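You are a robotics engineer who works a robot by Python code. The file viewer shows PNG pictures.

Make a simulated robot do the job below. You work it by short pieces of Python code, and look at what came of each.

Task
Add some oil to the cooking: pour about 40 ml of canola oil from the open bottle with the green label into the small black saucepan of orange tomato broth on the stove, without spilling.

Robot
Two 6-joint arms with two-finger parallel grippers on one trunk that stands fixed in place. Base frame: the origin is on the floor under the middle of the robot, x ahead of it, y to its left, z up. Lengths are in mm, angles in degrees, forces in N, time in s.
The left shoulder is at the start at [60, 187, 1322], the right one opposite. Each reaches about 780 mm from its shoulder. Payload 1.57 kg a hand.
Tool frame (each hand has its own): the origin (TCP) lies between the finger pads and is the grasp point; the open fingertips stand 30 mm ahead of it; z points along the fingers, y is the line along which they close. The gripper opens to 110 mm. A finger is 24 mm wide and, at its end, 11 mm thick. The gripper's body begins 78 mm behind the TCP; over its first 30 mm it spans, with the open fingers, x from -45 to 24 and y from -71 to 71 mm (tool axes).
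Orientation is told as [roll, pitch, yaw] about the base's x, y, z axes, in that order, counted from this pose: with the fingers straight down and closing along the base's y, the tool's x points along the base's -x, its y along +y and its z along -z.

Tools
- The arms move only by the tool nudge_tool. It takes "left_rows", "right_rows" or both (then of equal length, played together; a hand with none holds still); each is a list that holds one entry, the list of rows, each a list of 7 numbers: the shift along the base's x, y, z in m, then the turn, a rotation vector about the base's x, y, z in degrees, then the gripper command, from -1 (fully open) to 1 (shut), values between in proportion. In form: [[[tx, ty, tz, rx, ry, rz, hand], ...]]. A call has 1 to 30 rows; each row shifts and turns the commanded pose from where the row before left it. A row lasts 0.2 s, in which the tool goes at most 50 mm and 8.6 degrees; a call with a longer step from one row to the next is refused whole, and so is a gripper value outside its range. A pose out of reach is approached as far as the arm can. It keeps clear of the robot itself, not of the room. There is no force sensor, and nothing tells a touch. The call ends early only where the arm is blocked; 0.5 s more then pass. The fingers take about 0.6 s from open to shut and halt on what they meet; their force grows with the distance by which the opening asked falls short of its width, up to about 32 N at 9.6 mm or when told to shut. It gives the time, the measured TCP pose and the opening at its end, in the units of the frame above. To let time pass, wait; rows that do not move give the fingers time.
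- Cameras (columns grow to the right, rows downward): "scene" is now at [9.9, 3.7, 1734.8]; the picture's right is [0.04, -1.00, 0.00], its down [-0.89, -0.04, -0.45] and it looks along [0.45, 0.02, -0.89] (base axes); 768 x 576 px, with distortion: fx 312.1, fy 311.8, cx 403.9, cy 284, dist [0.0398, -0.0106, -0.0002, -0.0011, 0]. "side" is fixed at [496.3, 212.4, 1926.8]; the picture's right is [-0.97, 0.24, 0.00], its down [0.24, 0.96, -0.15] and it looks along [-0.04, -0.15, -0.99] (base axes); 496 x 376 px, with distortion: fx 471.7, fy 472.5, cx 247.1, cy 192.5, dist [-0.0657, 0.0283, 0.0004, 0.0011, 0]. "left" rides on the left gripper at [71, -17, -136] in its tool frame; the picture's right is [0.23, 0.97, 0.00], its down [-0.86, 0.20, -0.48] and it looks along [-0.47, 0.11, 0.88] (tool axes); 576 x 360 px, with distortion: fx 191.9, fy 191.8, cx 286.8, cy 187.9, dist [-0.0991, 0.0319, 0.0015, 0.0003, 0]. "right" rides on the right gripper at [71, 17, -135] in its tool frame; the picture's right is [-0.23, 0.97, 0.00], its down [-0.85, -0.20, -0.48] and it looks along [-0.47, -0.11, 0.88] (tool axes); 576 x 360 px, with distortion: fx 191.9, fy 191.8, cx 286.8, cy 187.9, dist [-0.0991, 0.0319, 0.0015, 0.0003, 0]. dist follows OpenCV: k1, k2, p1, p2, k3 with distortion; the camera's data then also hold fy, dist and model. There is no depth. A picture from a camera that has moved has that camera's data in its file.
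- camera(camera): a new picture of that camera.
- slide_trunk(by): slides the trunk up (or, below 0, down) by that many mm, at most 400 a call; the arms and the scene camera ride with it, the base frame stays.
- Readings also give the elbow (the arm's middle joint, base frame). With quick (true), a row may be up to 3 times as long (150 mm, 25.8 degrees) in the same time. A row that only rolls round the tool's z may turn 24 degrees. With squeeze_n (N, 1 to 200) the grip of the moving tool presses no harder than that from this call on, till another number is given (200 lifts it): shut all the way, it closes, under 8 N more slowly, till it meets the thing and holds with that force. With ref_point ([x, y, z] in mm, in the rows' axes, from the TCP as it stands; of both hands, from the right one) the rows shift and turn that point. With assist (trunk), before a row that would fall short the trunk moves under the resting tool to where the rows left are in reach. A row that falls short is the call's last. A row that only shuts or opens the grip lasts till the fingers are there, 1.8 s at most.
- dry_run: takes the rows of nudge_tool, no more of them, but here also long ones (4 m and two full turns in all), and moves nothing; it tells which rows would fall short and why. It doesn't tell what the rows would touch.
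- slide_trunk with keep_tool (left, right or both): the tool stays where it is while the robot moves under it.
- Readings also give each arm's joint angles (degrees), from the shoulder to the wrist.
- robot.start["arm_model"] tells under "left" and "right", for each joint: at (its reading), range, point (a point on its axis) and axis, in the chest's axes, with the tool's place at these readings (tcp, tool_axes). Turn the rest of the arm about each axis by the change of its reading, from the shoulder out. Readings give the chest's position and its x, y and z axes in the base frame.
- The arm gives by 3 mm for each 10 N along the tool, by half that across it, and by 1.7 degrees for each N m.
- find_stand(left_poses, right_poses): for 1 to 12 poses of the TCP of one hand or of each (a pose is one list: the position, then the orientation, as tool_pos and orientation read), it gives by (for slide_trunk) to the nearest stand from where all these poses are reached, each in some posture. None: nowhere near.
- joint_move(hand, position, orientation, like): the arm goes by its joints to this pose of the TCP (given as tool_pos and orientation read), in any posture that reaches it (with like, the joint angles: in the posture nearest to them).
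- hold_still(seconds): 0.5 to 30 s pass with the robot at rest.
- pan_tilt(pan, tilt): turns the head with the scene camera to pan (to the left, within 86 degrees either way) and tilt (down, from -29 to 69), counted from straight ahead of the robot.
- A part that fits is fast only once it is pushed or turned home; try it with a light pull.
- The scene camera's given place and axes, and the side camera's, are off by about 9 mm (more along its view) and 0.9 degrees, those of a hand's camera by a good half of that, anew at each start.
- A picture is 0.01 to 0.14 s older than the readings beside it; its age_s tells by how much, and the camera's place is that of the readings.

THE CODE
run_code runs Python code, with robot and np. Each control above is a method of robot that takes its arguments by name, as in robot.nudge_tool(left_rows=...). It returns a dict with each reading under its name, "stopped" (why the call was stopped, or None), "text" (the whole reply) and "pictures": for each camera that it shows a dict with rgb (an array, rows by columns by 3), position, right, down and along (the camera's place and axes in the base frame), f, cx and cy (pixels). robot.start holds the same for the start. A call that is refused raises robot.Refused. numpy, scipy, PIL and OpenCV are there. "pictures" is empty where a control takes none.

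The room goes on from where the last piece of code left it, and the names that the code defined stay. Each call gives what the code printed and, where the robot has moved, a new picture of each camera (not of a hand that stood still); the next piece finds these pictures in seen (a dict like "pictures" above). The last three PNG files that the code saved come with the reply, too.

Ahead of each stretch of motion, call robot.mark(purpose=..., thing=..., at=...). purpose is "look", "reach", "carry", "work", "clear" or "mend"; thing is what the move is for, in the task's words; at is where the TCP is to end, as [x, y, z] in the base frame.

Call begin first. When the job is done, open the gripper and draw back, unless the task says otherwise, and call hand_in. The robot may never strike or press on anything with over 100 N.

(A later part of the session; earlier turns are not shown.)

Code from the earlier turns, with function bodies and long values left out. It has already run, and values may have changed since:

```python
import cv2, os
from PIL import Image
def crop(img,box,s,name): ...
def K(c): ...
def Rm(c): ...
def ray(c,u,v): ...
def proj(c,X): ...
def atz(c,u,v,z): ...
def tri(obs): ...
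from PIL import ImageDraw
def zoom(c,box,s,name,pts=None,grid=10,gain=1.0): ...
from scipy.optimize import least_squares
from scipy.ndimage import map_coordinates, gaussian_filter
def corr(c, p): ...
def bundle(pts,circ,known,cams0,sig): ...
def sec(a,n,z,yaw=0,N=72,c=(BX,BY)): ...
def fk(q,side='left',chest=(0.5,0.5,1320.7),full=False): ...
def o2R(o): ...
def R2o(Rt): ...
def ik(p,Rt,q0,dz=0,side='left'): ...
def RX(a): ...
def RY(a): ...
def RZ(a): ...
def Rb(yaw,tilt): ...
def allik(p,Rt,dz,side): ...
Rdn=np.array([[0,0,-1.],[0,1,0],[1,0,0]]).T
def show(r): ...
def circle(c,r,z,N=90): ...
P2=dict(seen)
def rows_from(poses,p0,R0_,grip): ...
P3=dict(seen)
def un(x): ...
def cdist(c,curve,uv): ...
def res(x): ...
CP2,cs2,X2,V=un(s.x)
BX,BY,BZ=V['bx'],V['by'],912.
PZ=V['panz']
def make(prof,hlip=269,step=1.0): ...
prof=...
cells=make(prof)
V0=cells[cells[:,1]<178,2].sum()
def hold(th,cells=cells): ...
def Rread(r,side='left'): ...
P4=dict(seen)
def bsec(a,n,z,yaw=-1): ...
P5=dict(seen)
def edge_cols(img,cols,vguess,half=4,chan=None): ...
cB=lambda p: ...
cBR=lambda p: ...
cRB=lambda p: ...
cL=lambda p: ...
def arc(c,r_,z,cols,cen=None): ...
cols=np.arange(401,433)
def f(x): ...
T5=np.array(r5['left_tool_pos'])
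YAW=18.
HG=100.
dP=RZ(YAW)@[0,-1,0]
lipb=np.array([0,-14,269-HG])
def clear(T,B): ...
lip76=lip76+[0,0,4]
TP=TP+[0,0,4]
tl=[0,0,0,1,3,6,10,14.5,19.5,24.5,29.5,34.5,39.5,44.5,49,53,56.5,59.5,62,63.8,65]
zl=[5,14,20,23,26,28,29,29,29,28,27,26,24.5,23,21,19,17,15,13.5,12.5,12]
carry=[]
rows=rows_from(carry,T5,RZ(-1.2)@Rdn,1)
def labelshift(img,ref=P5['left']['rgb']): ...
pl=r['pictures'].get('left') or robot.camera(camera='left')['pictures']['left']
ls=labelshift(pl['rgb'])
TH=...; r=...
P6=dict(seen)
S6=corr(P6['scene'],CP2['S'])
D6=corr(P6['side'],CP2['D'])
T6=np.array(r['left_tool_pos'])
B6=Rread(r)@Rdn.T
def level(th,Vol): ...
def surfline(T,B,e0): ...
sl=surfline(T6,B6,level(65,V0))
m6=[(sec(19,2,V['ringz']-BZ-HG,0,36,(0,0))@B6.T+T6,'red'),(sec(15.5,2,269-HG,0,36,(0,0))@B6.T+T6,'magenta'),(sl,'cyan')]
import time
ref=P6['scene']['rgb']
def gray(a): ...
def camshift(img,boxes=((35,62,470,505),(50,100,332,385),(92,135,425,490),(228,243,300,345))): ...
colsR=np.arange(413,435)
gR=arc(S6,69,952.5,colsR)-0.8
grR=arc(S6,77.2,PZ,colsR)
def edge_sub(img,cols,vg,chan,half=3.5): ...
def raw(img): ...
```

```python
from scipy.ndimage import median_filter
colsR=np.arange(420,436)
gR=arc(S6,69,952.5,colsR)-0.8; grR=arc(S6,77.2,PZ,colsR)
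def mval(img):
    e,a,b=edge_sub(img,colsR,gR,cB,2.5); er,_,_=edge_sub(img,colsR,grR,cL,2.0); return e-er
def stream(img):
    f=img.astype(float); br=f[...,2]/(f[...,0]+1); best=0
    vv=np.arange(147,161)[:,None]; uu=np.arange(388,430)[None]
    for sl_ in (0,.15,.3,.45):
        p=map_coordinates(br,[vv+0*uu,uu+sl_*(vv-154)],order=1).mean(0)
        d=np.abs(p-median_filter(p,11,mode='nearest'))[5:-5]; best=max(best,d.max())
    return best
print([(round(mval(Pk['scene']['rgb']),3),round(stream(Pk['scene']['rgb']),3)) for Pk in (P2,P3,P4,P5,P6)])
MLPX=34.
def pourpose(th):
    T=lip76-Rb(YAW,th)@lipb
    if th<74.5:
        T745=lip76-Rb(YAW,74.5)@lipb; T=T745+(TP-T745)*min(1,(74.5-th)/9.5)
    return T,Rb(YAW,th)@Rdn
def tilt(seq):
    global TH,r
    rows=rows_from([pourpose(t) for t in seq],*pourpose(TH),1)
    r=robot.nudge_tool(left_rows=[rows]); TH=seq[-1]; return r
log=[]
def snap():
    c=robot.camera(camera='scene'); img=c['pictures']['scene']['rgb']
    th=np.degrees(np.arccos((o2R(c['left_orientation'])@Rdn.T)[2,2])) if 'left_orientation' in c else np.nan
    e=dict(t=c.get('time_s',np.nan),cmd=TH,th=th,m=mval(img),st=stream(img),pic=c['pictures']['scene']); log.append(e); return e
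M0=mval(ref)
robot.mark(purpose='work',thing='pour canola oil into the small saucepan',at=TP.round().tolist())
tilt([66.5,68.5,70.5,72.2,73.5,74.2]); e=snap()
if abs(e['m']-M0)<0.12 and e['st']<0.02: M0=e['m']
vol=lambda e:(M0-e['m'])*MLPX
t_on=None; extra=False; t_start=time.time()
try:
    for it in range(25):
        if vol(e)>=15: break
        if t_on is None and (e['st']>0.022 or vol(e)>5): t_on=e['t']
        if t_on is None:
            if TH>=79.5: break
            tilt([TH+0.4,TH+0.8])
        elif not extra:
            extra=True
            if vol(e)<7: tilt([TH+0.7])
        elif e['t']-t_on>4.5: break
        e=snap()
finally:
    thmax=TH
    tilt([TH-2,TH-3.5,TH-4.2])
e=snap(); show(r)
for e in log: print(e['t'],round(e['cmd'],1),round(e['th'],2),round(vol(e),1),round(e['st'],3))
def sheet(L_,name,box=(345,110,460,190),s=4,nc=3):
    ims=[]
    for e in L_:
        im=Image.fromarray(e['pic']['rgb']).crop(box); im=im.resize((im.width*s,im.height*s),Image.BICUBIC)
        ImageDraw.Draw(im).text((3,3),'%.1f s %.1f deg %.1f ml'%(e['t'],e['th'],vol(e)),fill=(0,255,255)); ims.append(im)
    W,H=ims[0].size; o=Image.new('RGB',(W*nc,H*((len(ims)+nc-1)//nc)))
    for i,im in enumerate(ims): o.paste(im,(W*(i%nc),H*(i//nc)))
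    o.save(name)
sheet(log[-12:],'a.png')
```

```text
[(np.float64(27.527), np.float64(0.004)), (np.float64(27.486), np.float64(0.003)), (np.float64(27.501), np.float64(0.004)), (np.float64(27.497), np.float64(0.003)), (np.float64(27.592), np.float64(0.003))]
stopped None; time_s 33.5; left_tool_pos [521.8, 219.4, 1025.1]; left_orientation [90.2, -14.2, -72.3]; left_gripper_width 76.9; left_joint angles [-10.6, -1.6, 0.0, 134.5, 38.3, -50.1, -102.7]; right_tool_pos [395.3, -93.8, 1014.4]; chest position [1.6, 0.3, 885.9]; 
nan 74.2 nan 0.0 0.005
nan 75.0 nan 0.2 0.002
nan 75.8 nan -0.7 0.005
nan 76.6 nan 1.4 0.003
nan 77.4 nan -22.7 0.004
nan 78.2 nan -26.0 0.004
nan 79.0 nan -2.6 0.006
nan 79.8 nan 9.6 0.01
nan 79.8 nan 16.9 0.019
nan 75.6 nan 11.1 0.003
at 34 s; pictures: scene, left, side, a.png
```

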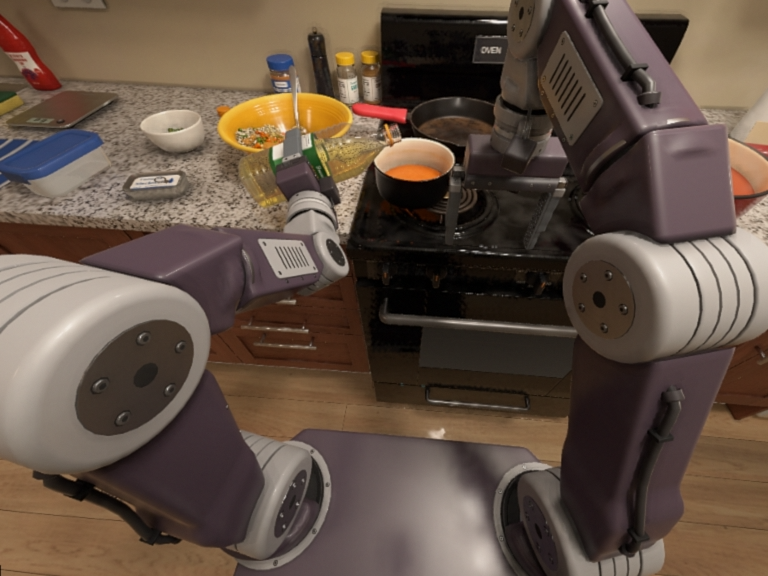

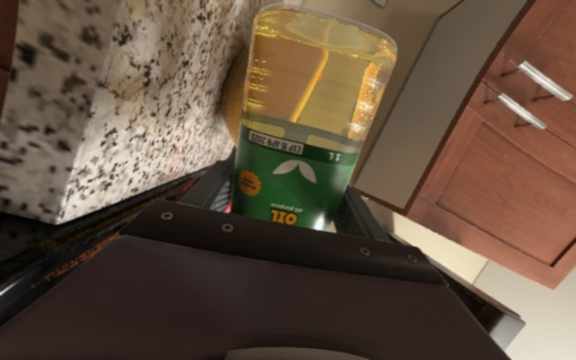

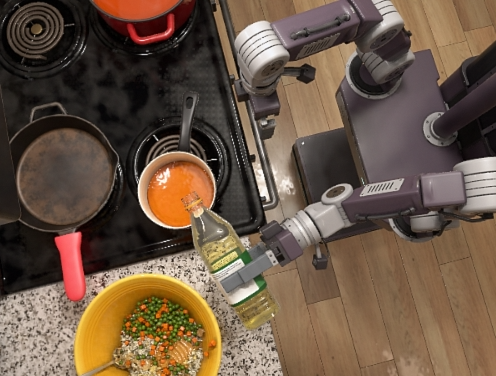

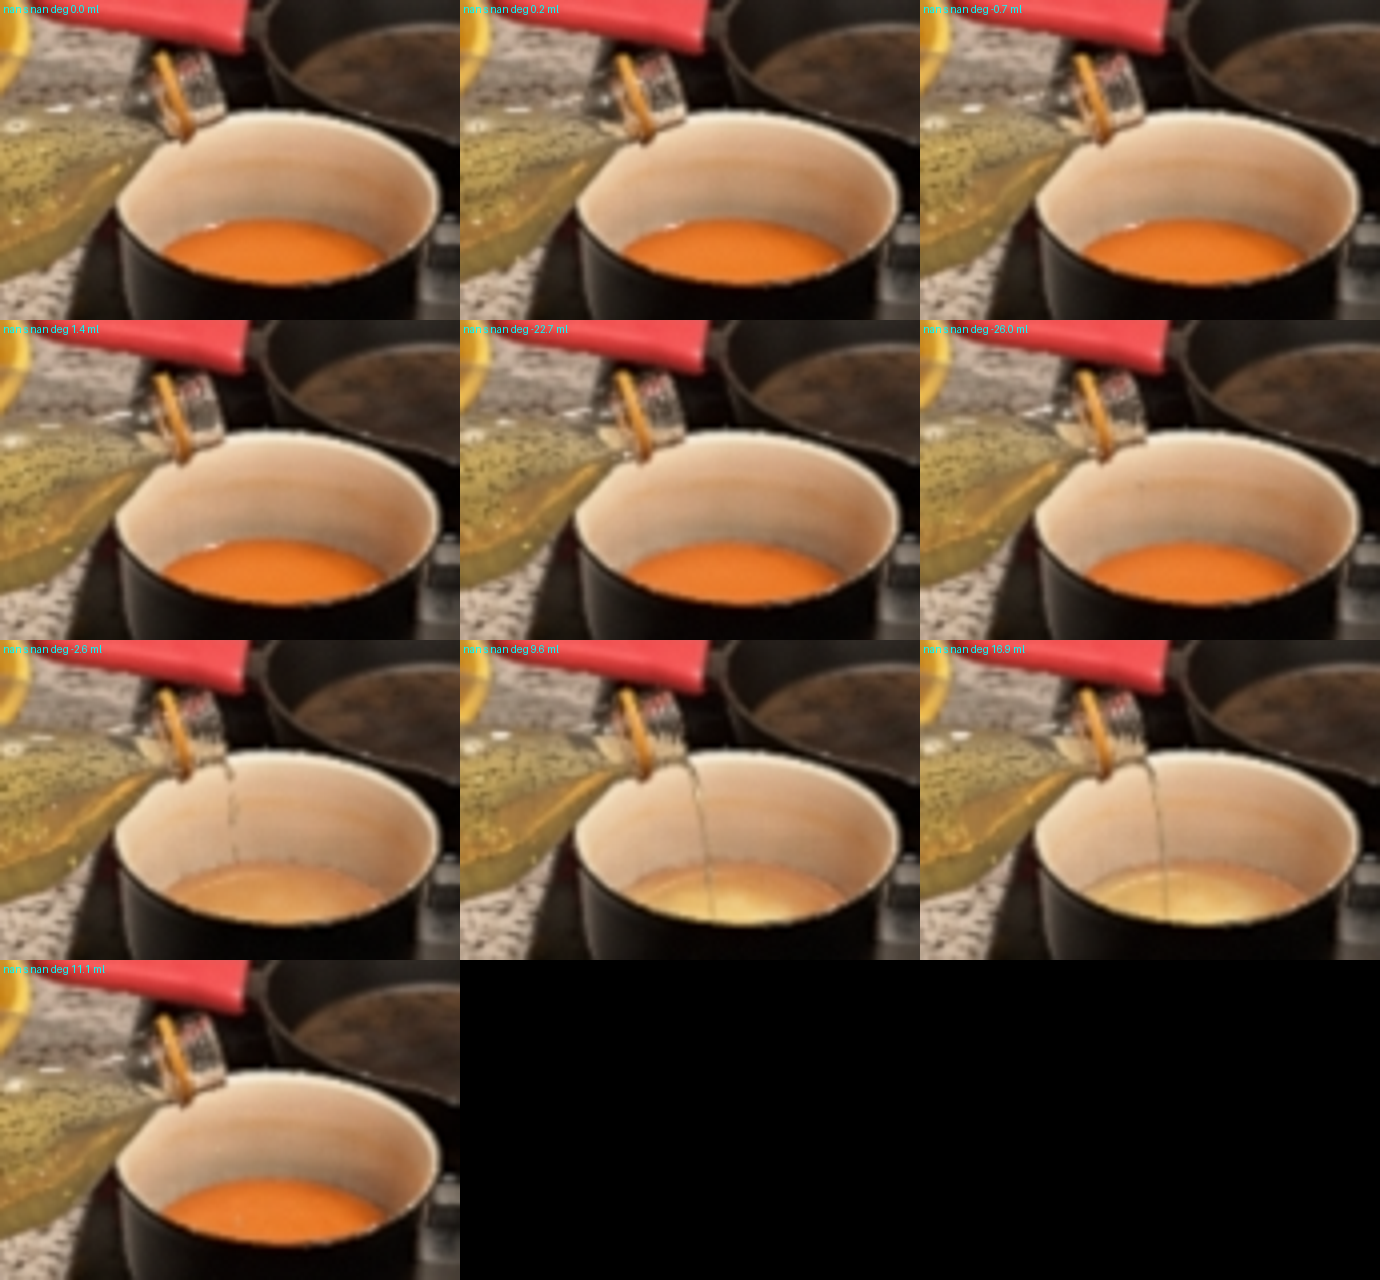

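```python
P7=dict(seen); r7=r
print(robot.camera(camera='scene')['text'])
sel=[log[3],log[4],log[5],log[6],log[8],log[9]]
sheet(sel,'a.png',box=(378,152,450,186),s=10,nc=2)
zoom(P7['left'],(225,0,415,170),7,'b.png',grid=20)
ims=[Image.fromarray(p['side']['rgb']).crop((132,145,222,235)).resize((720,720),Image.BICUBIC) for p in (P6,P7)]
o=Image.new('RGB',(1440,720)); o.paste(ims[0],(0,0)); o.paste(ims[1],(720,0)); o.save('c.png')
for i in (3,4,5,6,8,9):
    im=log[i]['pic']['rgb'].astype(float)
    print(i,[tuple(im[v,409:417].mean(0).round().astype(int).tolist()) for v in range(160,170)])
im=P7['scene']['rgb'].astype(float);print('now',[tuple(im[v,409:417].mean(0).round().astype(int).tolist()) for v in range(160,170)], (M0-mval(P7['scene']['rgb']))*MLPX)
```

```text
taken
3 [(171, 135, 103), (166, 132, 101), (166, 131, 100), (172, 129, 95), (179, 118, 75), (188, 104, 48), (205, 104, 36), (218, 110, 34), (225, 115, 35), (230, 119, 38)]
4 [(171, 136, 103), (164, 132, 100), (161, 130, 100), (162, 129, 100), (165, 120, 87), (180, 114, 70), (200, 110, 52), (214, 110, 41), (224, 114, 40), (230, 118, 42)]
5 [(172, 136, 104), (165, 132, 100), (162, 130, 100), (163, 129, 100), (166, 122, 88), (181, 115, 71), (201, 111, 53), (215, 110, 41), (225, 114, 40), (230, 119, 42)]
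6 [(192, 151, 116), (190, 150, 116), (188, 151, 116), (187, 148, 114), (185, 141, 106), (185, 133, 94), (190, 131, 87), (198, 136, 87), (206, 143, 89), (209, 143, 85)]
8 [(192, 151, 116), (190, 150, 116), (189, 150, 116), (187, 148, 113), (184, 140, 103), (184, 131, 91), (190, 133, 86), (198, 141, 90), (209, 154, 97), (212, 159, 96)]
9 [(166, 132, 101), (162, 130, 100), (162, 130, 99), (167, 125, 91), (178, 116, 73), (196, 110, 54), (212, 110, 42), (222, 114, 40), (228, 119, 41), (231, 122, 43)]
now [(166, 132, 100), (162, 130, 99), (162, 129, 99), (166, 124, 92), (177, 116, 74), (195, 110, 54), (211, 111, 42), (222, 114, 40), (226, 117, 40), (230, 121, 43)] 7.2226214772366575
at 34 s; pictures: a.png, b.png, c.png
```

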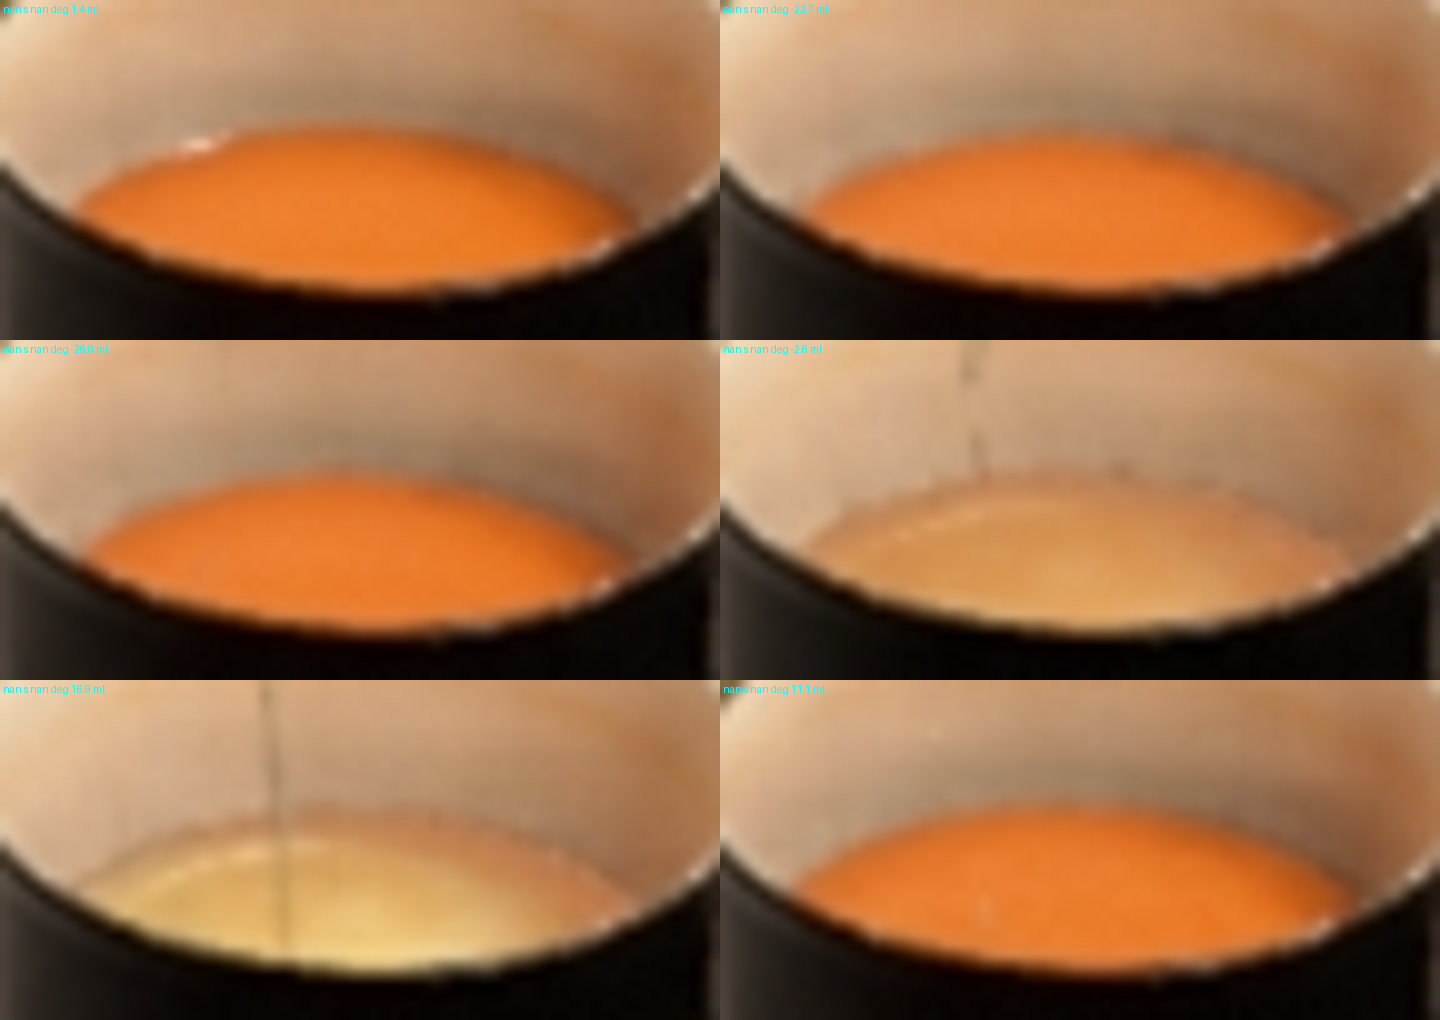

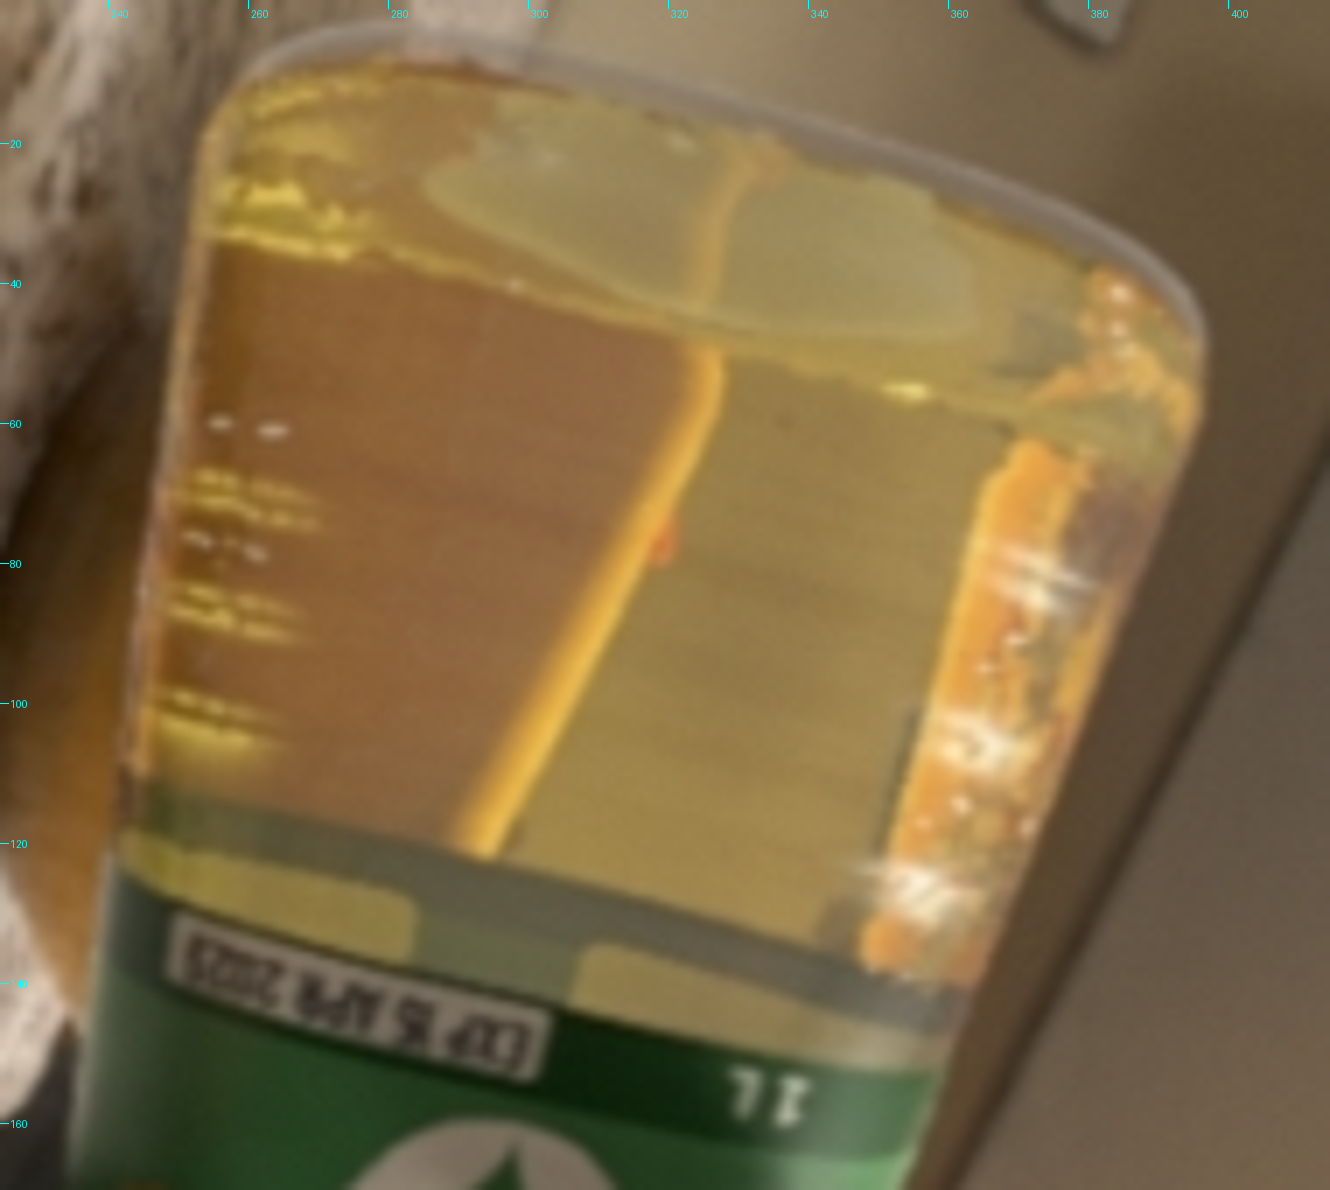

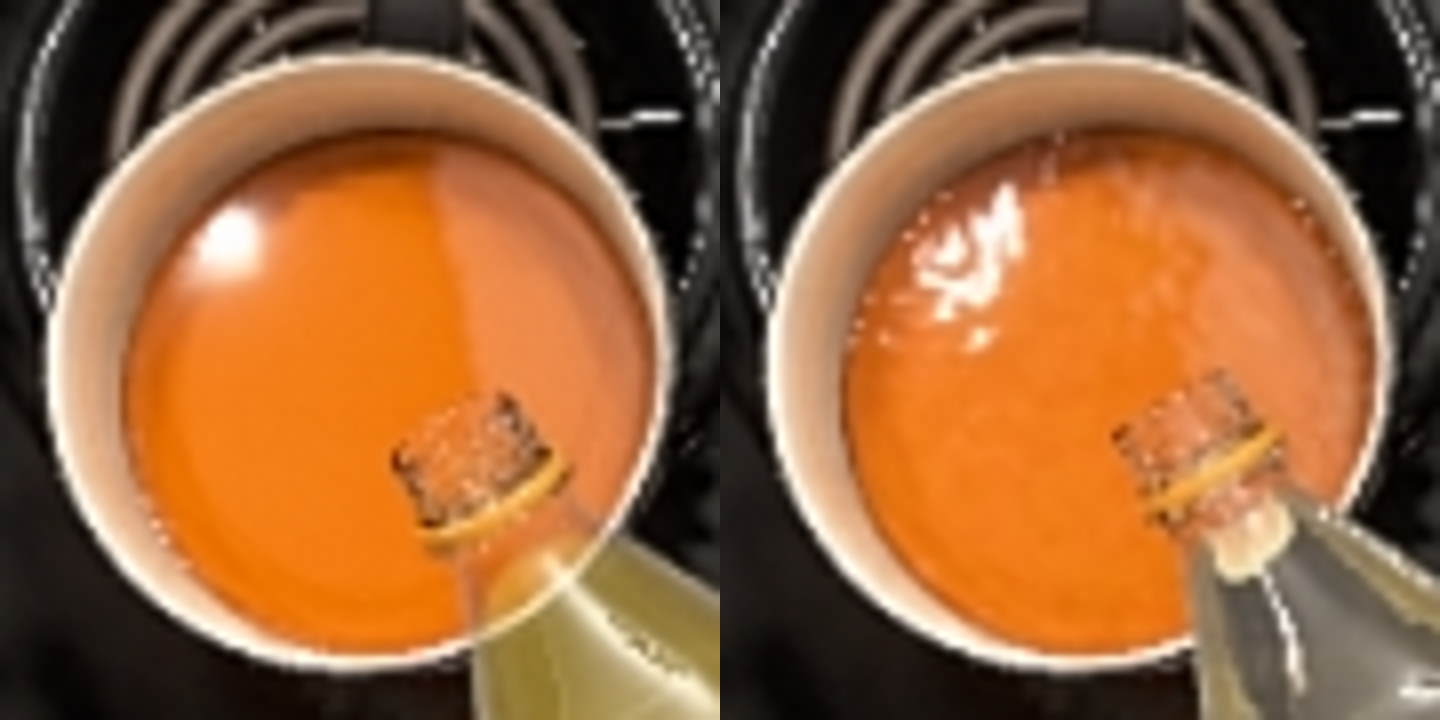

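```python
def sheet2(L_,name,box,s,nc,gain=0.8):
    ims=[]
    for lab,img in L_:
        im=Image.fromarray((255*(img/255.)**gain).astype(np.uint8)).crop(box); im=im.resize((im.width*s,im.height*s),Image.BICUBIC)
        ImageDraw.Draw(im).text((3,3),lab,fill=(0,255,255)); ims.append(im)
    W,H=ims[0].size; o=Image.new('RGB',(W*nc,H*((len(ims)+nc-1)//nc)))
    for i,im in enumerate(ims): o.paste(im,(W*(i%nc),H*(i//nc)))
    o.save(name)
F=[('%d: %.1f'%(i,e['cmd']),e['pic']['rgb']) for i,e in enumerate(log)]
sheet2([F[0],F[9],F[1],('now',P7['scene']['rgb']),F[2],F[3]],'a.png',(310,115,410,175),7,2)
sheet2([F[0],F[1],F[2],F[3],F[4],F[5],F[6],F[7],F[8],F[9],('now',P7['scene']['rgb'])],'b.png',(368,118,412,152),10,3)
zoom(P7['side'],(170,180,290,335),8,'c.png',grid=20)
```

```text
at 34 s; pictures: a.png, b.png, c.png
```

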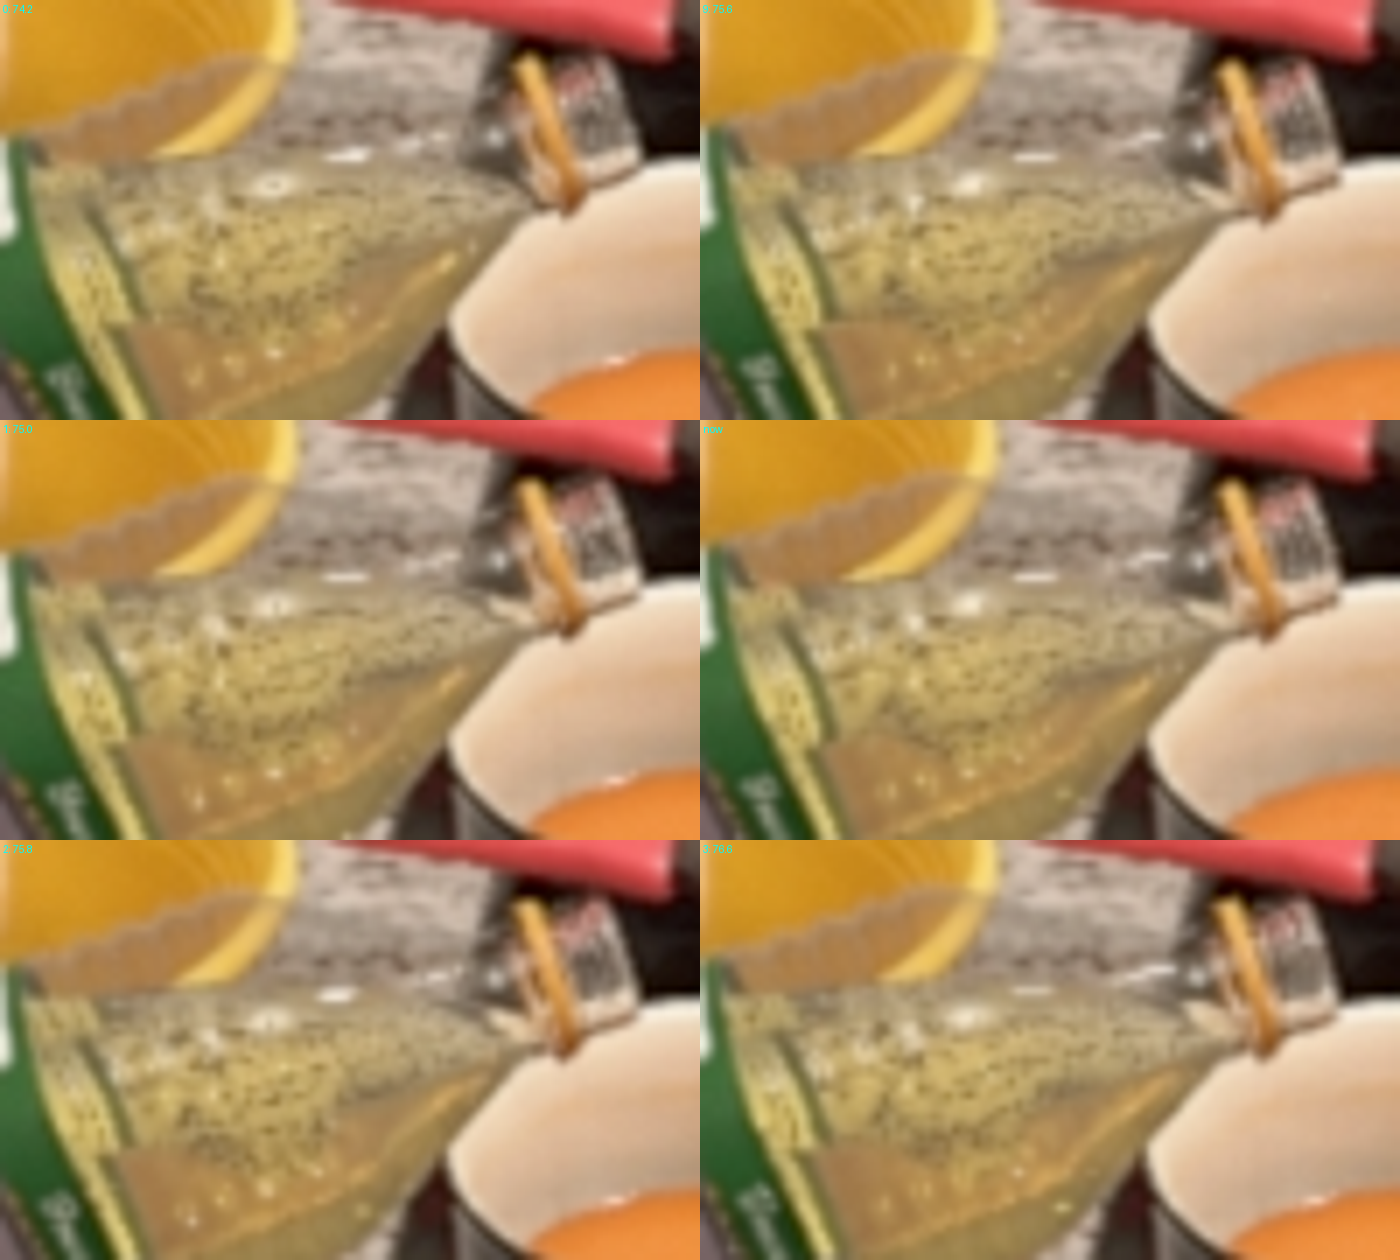

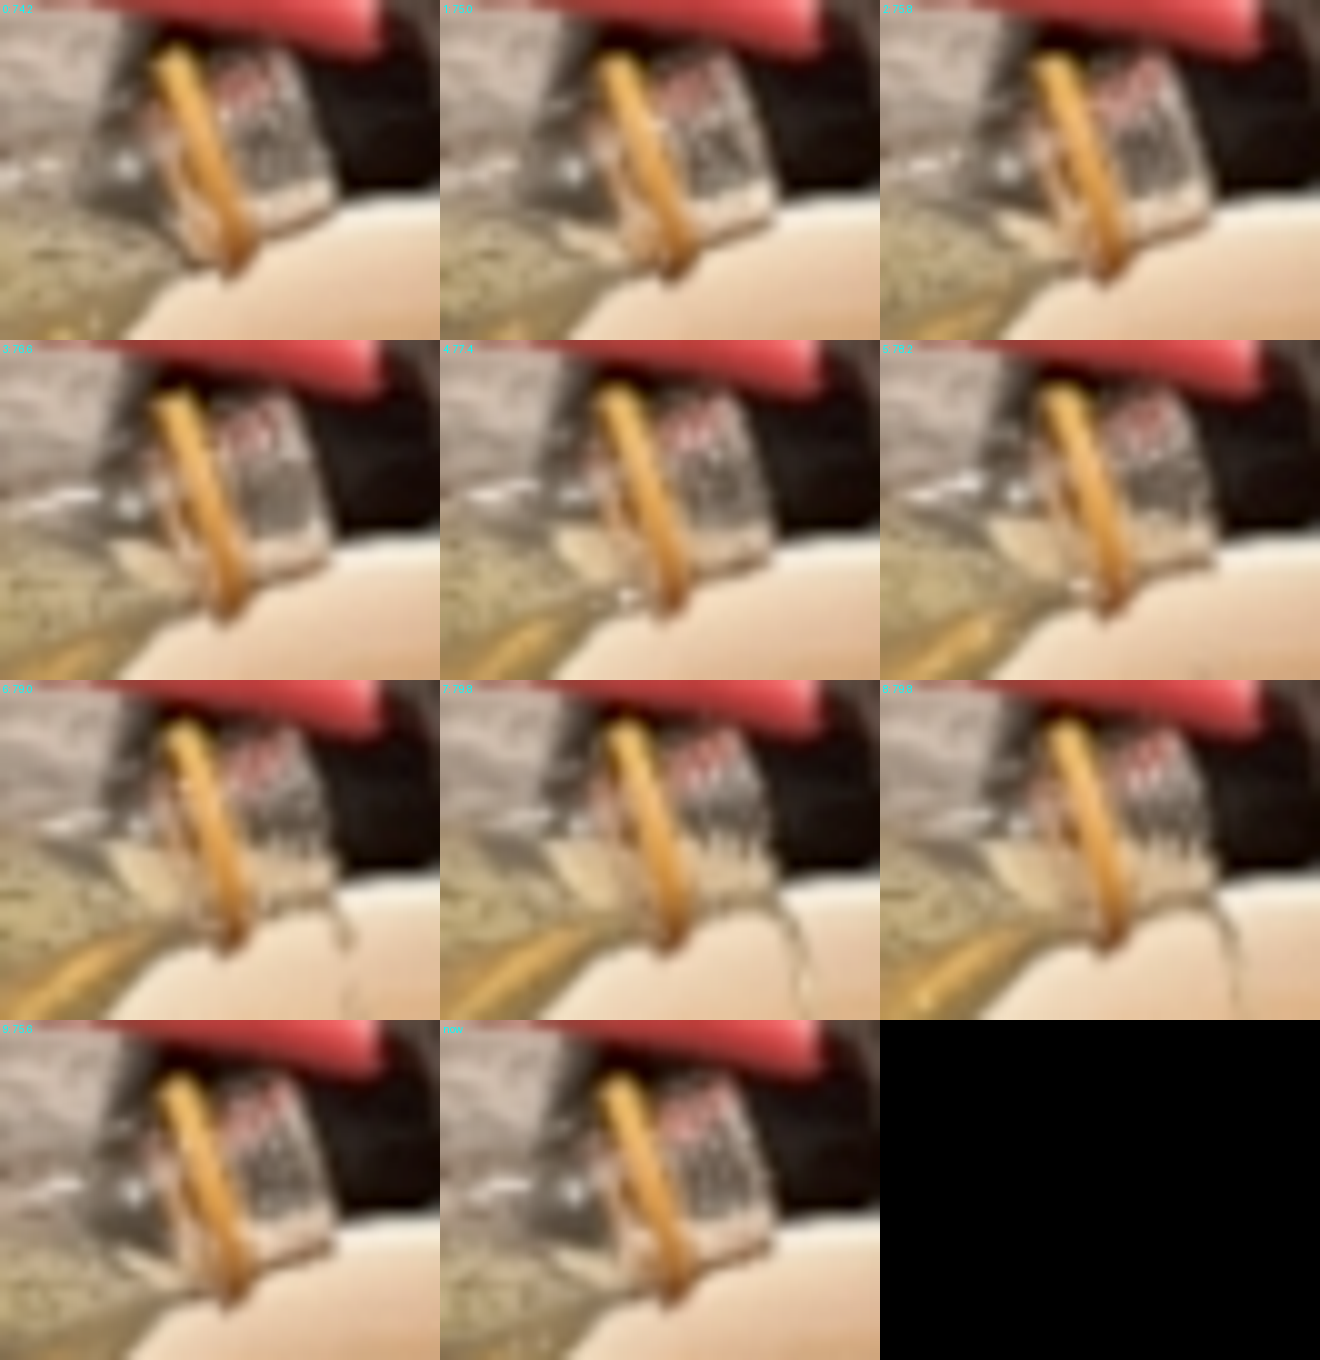

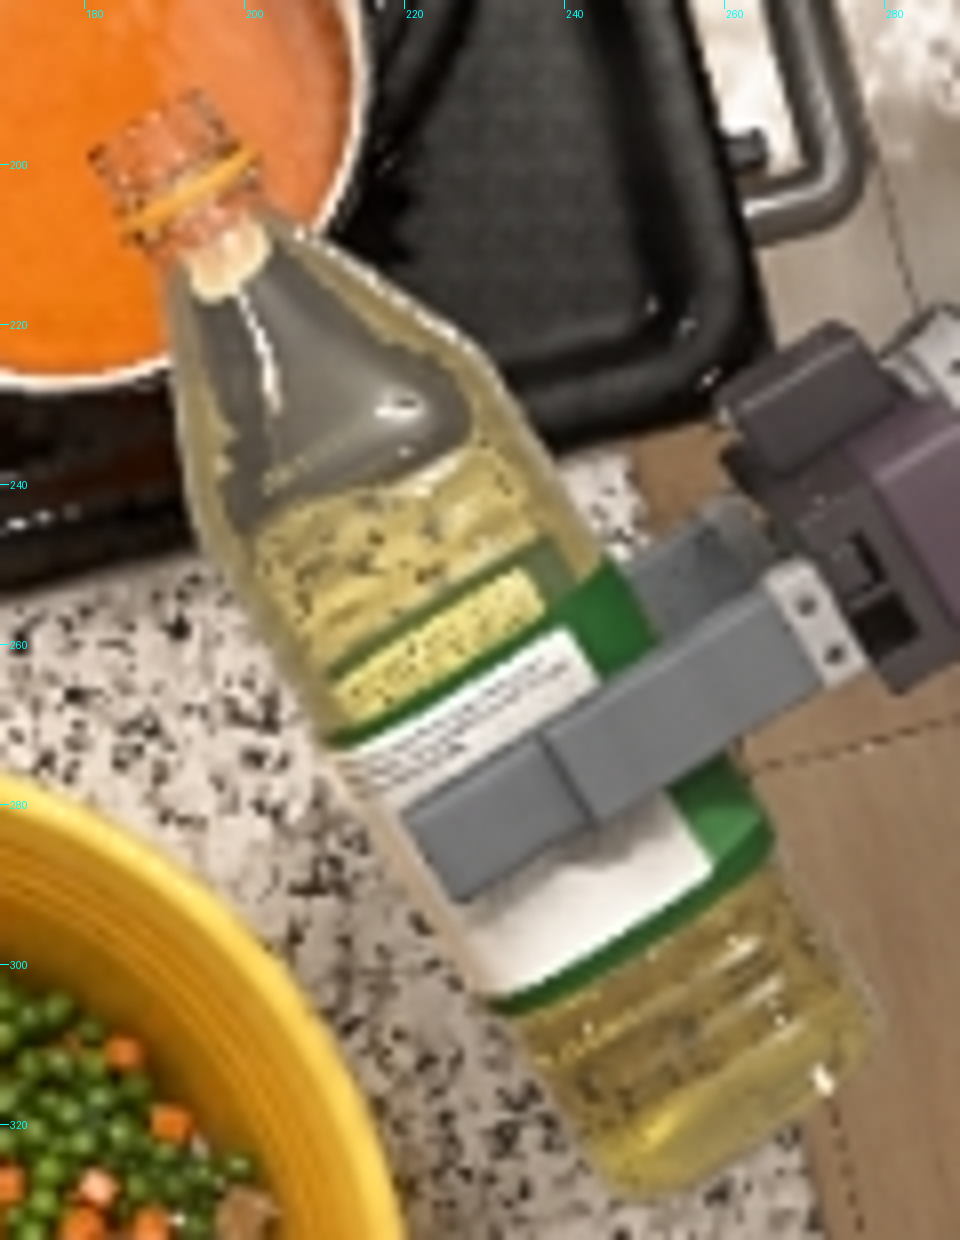

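```python
r=robot.hold_still(seconds=3); show(r)
e=snap(); print(vol(e))
pd=robot.camera(camera='side')['pictures']['side']
sheet2([F[3],F[5],F[9],('settled',e['pic']['rgb'])],'a.png',(368,118,458,185),7,2,gain=1.0)
zoom(pd,(132,145,232,245),8,'b.png',grid=20)
```

```text
stopped None; time_s 37.2; left_tool_pos [521.9, 219.2, 1025.2]; left_orientation [90.2, -14.2, -72.3]; left_gripper_width 76.9; left_joint angles [-10.6, -1.5, 0.0, 134.5, 38.3, -50.1, -102.8]; right_tool_pos [395.3, -93.8, 1014.4]; chest position [1.6, 0.3, 885.9]; 
6.520161905587997
at 37 s; pictures: scene, side, a.png, b.png
```

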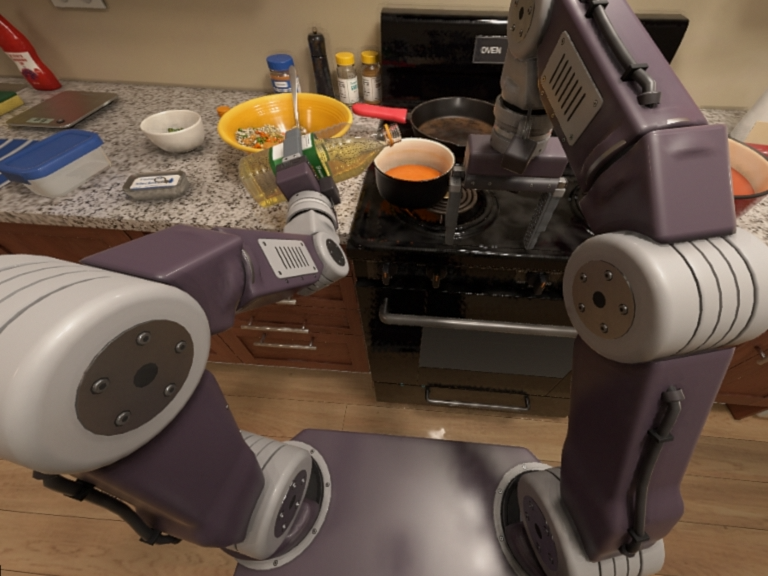

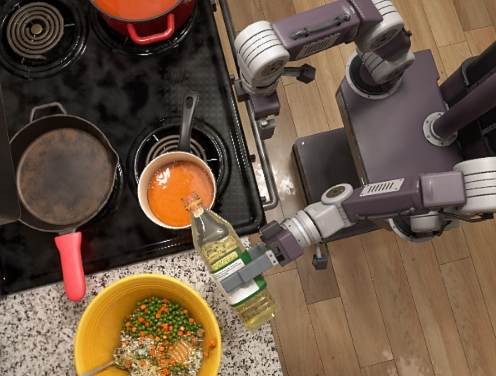

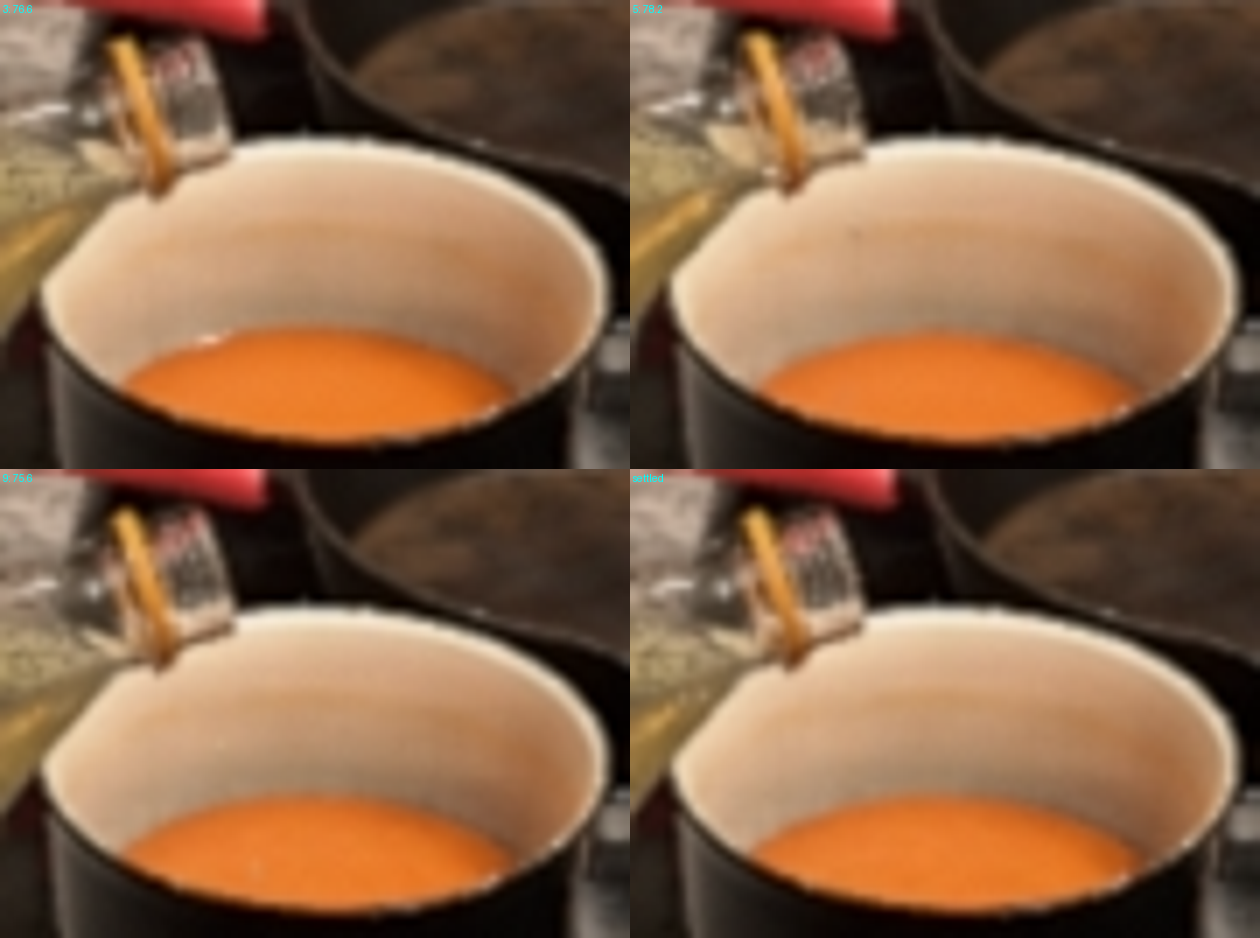

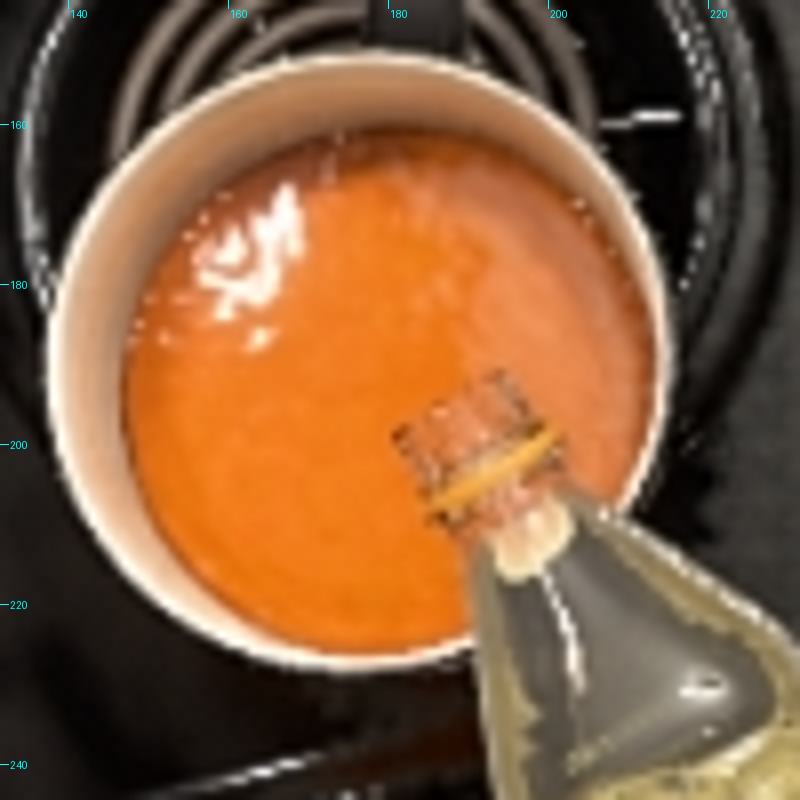

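```python
FR=[(e['cmd'],e['pic']['rgb']) for e in log[:10]]+[(75.6,P7['scene']['rgb']),(75.6,log[10]['pic']['rgb'])]
groups=[np.arange(389,394),np.arange(400,407),np.arange(407,414),np.arange(414,421),np.arange(421,428),np.arange(428,436)]
cG=lambda p:(p[:,0]-p[:,2])/p.sum(1)
def pan_edges(img,chan):
    o=[]
    er=edge_sub(img,np.arange(408,436),arc(S6,77.2,PZ,np.arange(408,436)),cL,2.0)[0]
    for g in groups: o.append(edge_sub(img,g,arc(S6,69,952.5,g)-0.6,chan,2.5)[0]-er)
    return np.array(o),er
for chan,nm in ((cB,'B'),(cG,'chroma')):
    E=[pan_edges(im,chan) for th,im in FR]; base=(E[4][0]+E[5][0])/2
    print(nm)
    for (th,im),(e_,er) in zip(FR,E): print(th,(base-e_).round(2),(base-e_).mean().round(3),round(er,2))
print('sens',[((arc(S6,71,952.5,g)-arc(S6,71,953.5,g)).mean().round(3),(arc(S6,71,952.5,g)-arc(S6,72,952.5,g)).mean().round(3)) for g in groups])
# bottle: ring place, edge against the bowl rim, neck spot
def ringpos(img):
    f=img[118:150,378:398].astype(float); w=np.clip((f[...,0]-f[...,2])-95,0,None)*(f[...,1]>0.52*f[...,0]); vv,uu=np.mgrid[118:150,378:398]
    return (w*uu).sum()/w.sum(),(w*vv).sum()/w.sum()
for th,im in FR:
    f=im.astype(float)
    y=(f[128:146,334:340,0]-f[128:146,334:340,2]).mean(1)
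    bg=(f[128:150,348:374,2]/f[128:150,348:374,1]).mean(1)
    print(th,np.round(ringpos(im),2),'spot',cL(f[135:143,378:384].reshape(-1,3)).mean().round(1),'rim',y[5:13].round().astype(int),'bg',(bg[4:18]*100).round().astype(int))
```

```text
B
74.2 [0.59 0.69 0.75 0.82 0.69 0.73] 0.712 138.26
75.0 [0.59 0.69 0.77 0.83 0.71 0.72] 0.721 138.26
75.8 [0.59 0.66 0.74 0.85 0.67 0.71] 0.706 138.26
76.6 [0.61 0.68 0.75 0.86 0.71 0.79] 0.735 138.26
77.39999999999999 [0.05 0.04 0.04 0.04 0.07 0.01] 0.043 138.27
78.19999999999999 [-0.05 -0.04 -0.04 -0.04 -0.07 -0.01] -0.043 138.26
78.99999999999999 [0.52 0.87 0.79 0.79 0.21 1.12] 0.716 138.26
79.79999999999998 [1.34 0.86 1.31 0.62 0.92 1.2 ] 1.042 138.27
79.79999999999998 [1.59 3.41 1.53 1.12 1.03 1.45] 1.689 138.27
75.59999999999998 [0.86 0.89 0.89 0.97 1.   1.09] 0.949 138.27
75.6 [0.86 0.91 0.87 0.96 0.83 1.06] 0.915 138.27
75.6 [0.82 0.84 0.82 0.94 0.78 1.03] 0.872 138.27
code33:4: RuntimeWarning: invalid value encountered in divide
  cG=lambda p:(p[:,0]-p[:,2])/p.sum(1)
chroma
74.2 [0.72 0.75 0.76 0.81 0.8  0.89] 0.788 138.26
75.0 [0.72 0.76 0.78 0.81 0.8  0.87] 0.79 138.26
75.8 [0.71 0.74 0.75 0.82 0.79 0.87] 0.781 138.26
76.6 [0.74 0.76 0.75 0.83 0.8  0.93] 0.803 138.26
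77.39999999999999 [0.03 0.02 0.02 0.02 0.04 0.01] 0.023 138.27
78.19999999999999 [-0.03 -0.02 -0.02 -0.02 -0.04 -0.01] -0.023 138.26
78.99999999999999 [0.35 0.61 0.49 0.02 0.01 0.56] 0.34 138.26
79.79999999999998 [1.11 0.49 0.57 0.3  0.63 0.85] 0.658 138.27
79.79999999999998 [0.97 1.03 0.98 0.78 0.76 0.88] 0.899 138.27
75.59999999999998 [0.86 0.94 0.86 1.01 1.06 1.14] 0.978 138.27
75.6 [0.87 0.94 0.87 0.9  0.88 1.03] 0.915 138.27
75.6 [0.85 0.89 0.83 0.88 0.85 1.01] 0.886 138.27
sens [(np.float64(0.435), np.float64(0.327)), (np.float64(0.428), np.float64(0.259)), (np.float64(0.428), np.float64(0.248)), (np.float64(0.43), np.float64(0.249)), (np.float64(0.434), np.float64(0.263)), (np.float64(0.443), np.float64(0.301))]
74.2 [387.9  132.37] spot 86.1 rim [129 138 138 119  88  67  60  63] bg [82 84 84 82 83 81 77 75 75 74 71 68 66 64]
75.0 [388.29 133.  ] spot 101.2 rim [129 138 137 119  88  66  60  62] bg [83 83 83 82 82 80 77 75 75 75 71 68 66 64]
75.8 [387.87 132.93] spot 111.9 rim [128 123 103  77  62  59  62  66] bg [82 83 83 81 80 78 75 74 74 71 68 65 64 63]
76.6 [387.97 132.89] spot 125.7 rim [127 115  91  69  60  61  64  66] bg [83 83 83 80 77 74 73 74 72 69 66 65 63 61]
77.39999999999999 [388.3  132.79] spot 143.0 rim [96 72 60 58 63 66 66 66] bg [82 81 79 77 75 74 74 70 68 66 64 62 62 61]
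78.19999999999999 [388.66 132.8 ] spot 149.8 rim [78 62 59 61 64 65 65 68] bg [81 79 77 75 74 74 71 69 67 64 63 62 60 61]
78.99999999999999 [388.49 132.53] spot 155.0 rim [58 60 63 66 66 67 68 70] bg [76 75 75 74 73 70 69 66 64 63 61 61 61 60]
79.79999999999998 [388.3  133.17] spot 154.7 rim [59 59 62 64 64 64 67 71] bg [77 76 75 74 72 70 67 64 64 63 60 61 61 60]
79.79999999999998 [388.48 132.54] spot 155.5 rim [58 60 63 65 64 63 65 69] bg [78 77 75 74 73 70 68 65 64 63 61 61 60 59]
75.59999999999998 [388.34 133.2 ] spot 93.8 rim [132 141 140 121  88  66  59  62] bg [82 83 83 82 82 81 78 76 76 75 71 69 66 64]
75.6 [388.27 133.02] spot 100.2 rim [132 142 145 130  99  72  60  60] bg [82 83 84 82 83 81 78 76 76 75 71 69 66 65]
75.6 [388.31 133.09] spot 99.5 rim [133 143 146 130 100  72  61  60] bg [82 83 84 82 82 81 78 75 76 75 71 69 66 65]
at 37 s; pictures: none, as the robot has not moved
```

```python
S7=corr(P7['scene'],CP2['S'])
T7=np.array(r['left_tool_pos']); B7=Rread(r)@Rdn.T
def reg(a,b,box,mask=None):
    v0,v1,u0,u1=box; W=np.eye(2,3,dtype=np.float32)
    g=lambda x:cv2.GaussianBlur(x.astype(np.float32),(0,0),0.8)
    def f(p):
        vv,uu=np.mgrid[v0:v1,u0:u1]; m=np.ones(vv.shape,bool) if mask is None else mask
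        return np.concatenate([(map_coordinates(gb[...,k],[vv[m]+p[1],uu[m]+p[0]],order=3,prefilter=False)-map_coordinates(ga[...,k],[vv[m],uu[m]],order=3,prefilter=False)) for k in range(3)])
    ga,gb=g(a),g(b); return least_squares(f,[0,0],loss='soft_l1',f_scale=8,diff_step=None,x_scale=1).x
fin=FR[-1][1]
bx1=(122,144,383,392); bx2=(143,170,268,284); bx3=(150,172,304,322)
def bpt(u,v,xb):  # point of the bottle frame seen at pixel, on the plane x=xb
    o,d=ray(S7,u,v); ob=B7.T@(o-T7); db=B7.T@d; return ob+db*(xb-ob[0])/db[0]
anch=[bpt(387,133,-19),bpt(276,156,-25),bpt(313,161,-36)]
POSE=[]
for th,im in FR:
    sh=np.array([reg(fin,im,b) for b in (bx1,bx2,bx3)])
    def f(p):
        B=B7@RX(p[0]); T=T7+p[1]*dP+[0,0,p[2]]
        return (proj(S7,np.array(anch)@B.T+T)-proj(S7,np.array(anch)@B7.T+T7)-sh).ravel()
    s=least_squares(f,[0,0,0]); B=B7@RX(s.x[0]); T=T7+s.x[1]*dP+[0,0,s.x[2]]; POSE.append((T,B))
    print(round(th,1),'tilt',round(75.8+s.x[0],2),'lip',(T+B@lipb).round(1),np.abs(s.fun).max().round(2))
ims=[]
for i in (0,1,2,3,4,11):
    T,B=POSE[i]; th=np.degrees(np.arccos(B[2,2])); sl=surfline(T,B,level(th,V0))
    f=FR[i][1].astype(float); x=np.clip((f[...,2]/(f[...,1]+1)-0.55)/0.4,0,1); x=(np.stack([x,x,x],-1)*255).astype(np.uint8)
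    zoom(FR[i][1],(312,124,400,152),14,'t.png',pts=[(proj(S7,sl[::3]),'cyan')]); ims.append(Image.open('t.png').copy())
o=Image.new('RGB',(ims[0].width,ims[0].height*3))
for k in range(3): o.paste(ims[k],(0,k*ims[0].height))
o.save('a.png')
for k in range(3): o.paste(ims[k+3],(0,k*ims[0].height))
o.save('b.png'); os.remove('t.png')
```

```text
74.2 tilt 74.03 lip [ 572.8   59.7 1055. ] 0.1
75.0 tilt 74.69 lip [ 572.9   59.4 1054. ] 0.05
75.8 tilt 75.54 lip [ 572.7   60.3 1054. ] 0.11
76.6 tilt 76.22 lip [ 572.6   60.4 1053.8] 0.1
77.4 tilt 77.08 lip [ 572.6   60.4 1054.4] 0.14
78.2 tilt 77.8 lip [ 572.8   59.9 1054.3] 0.18
79.0 tilt 78.61 lip [ 572.7   60.3 1054.6] 0.25
79.8 tilt 79.34 lip [ 572.7   60.2 1054.4] 0.36
79.8 tilt 79.3 lip [ 572.7   60.2 1054.5] 0.41
75.6 tilt 75.83 lip [ 572.8   59.9 1052.9] 0.01
75.6 tilt 75.81 lip [ 572.8   59.8 1053. ] 0.02
75.6 tilt 75.8 lip [ 572.8   59.9 1053.1] 0.0
at 37 s; pictures: a.png, b.png
```

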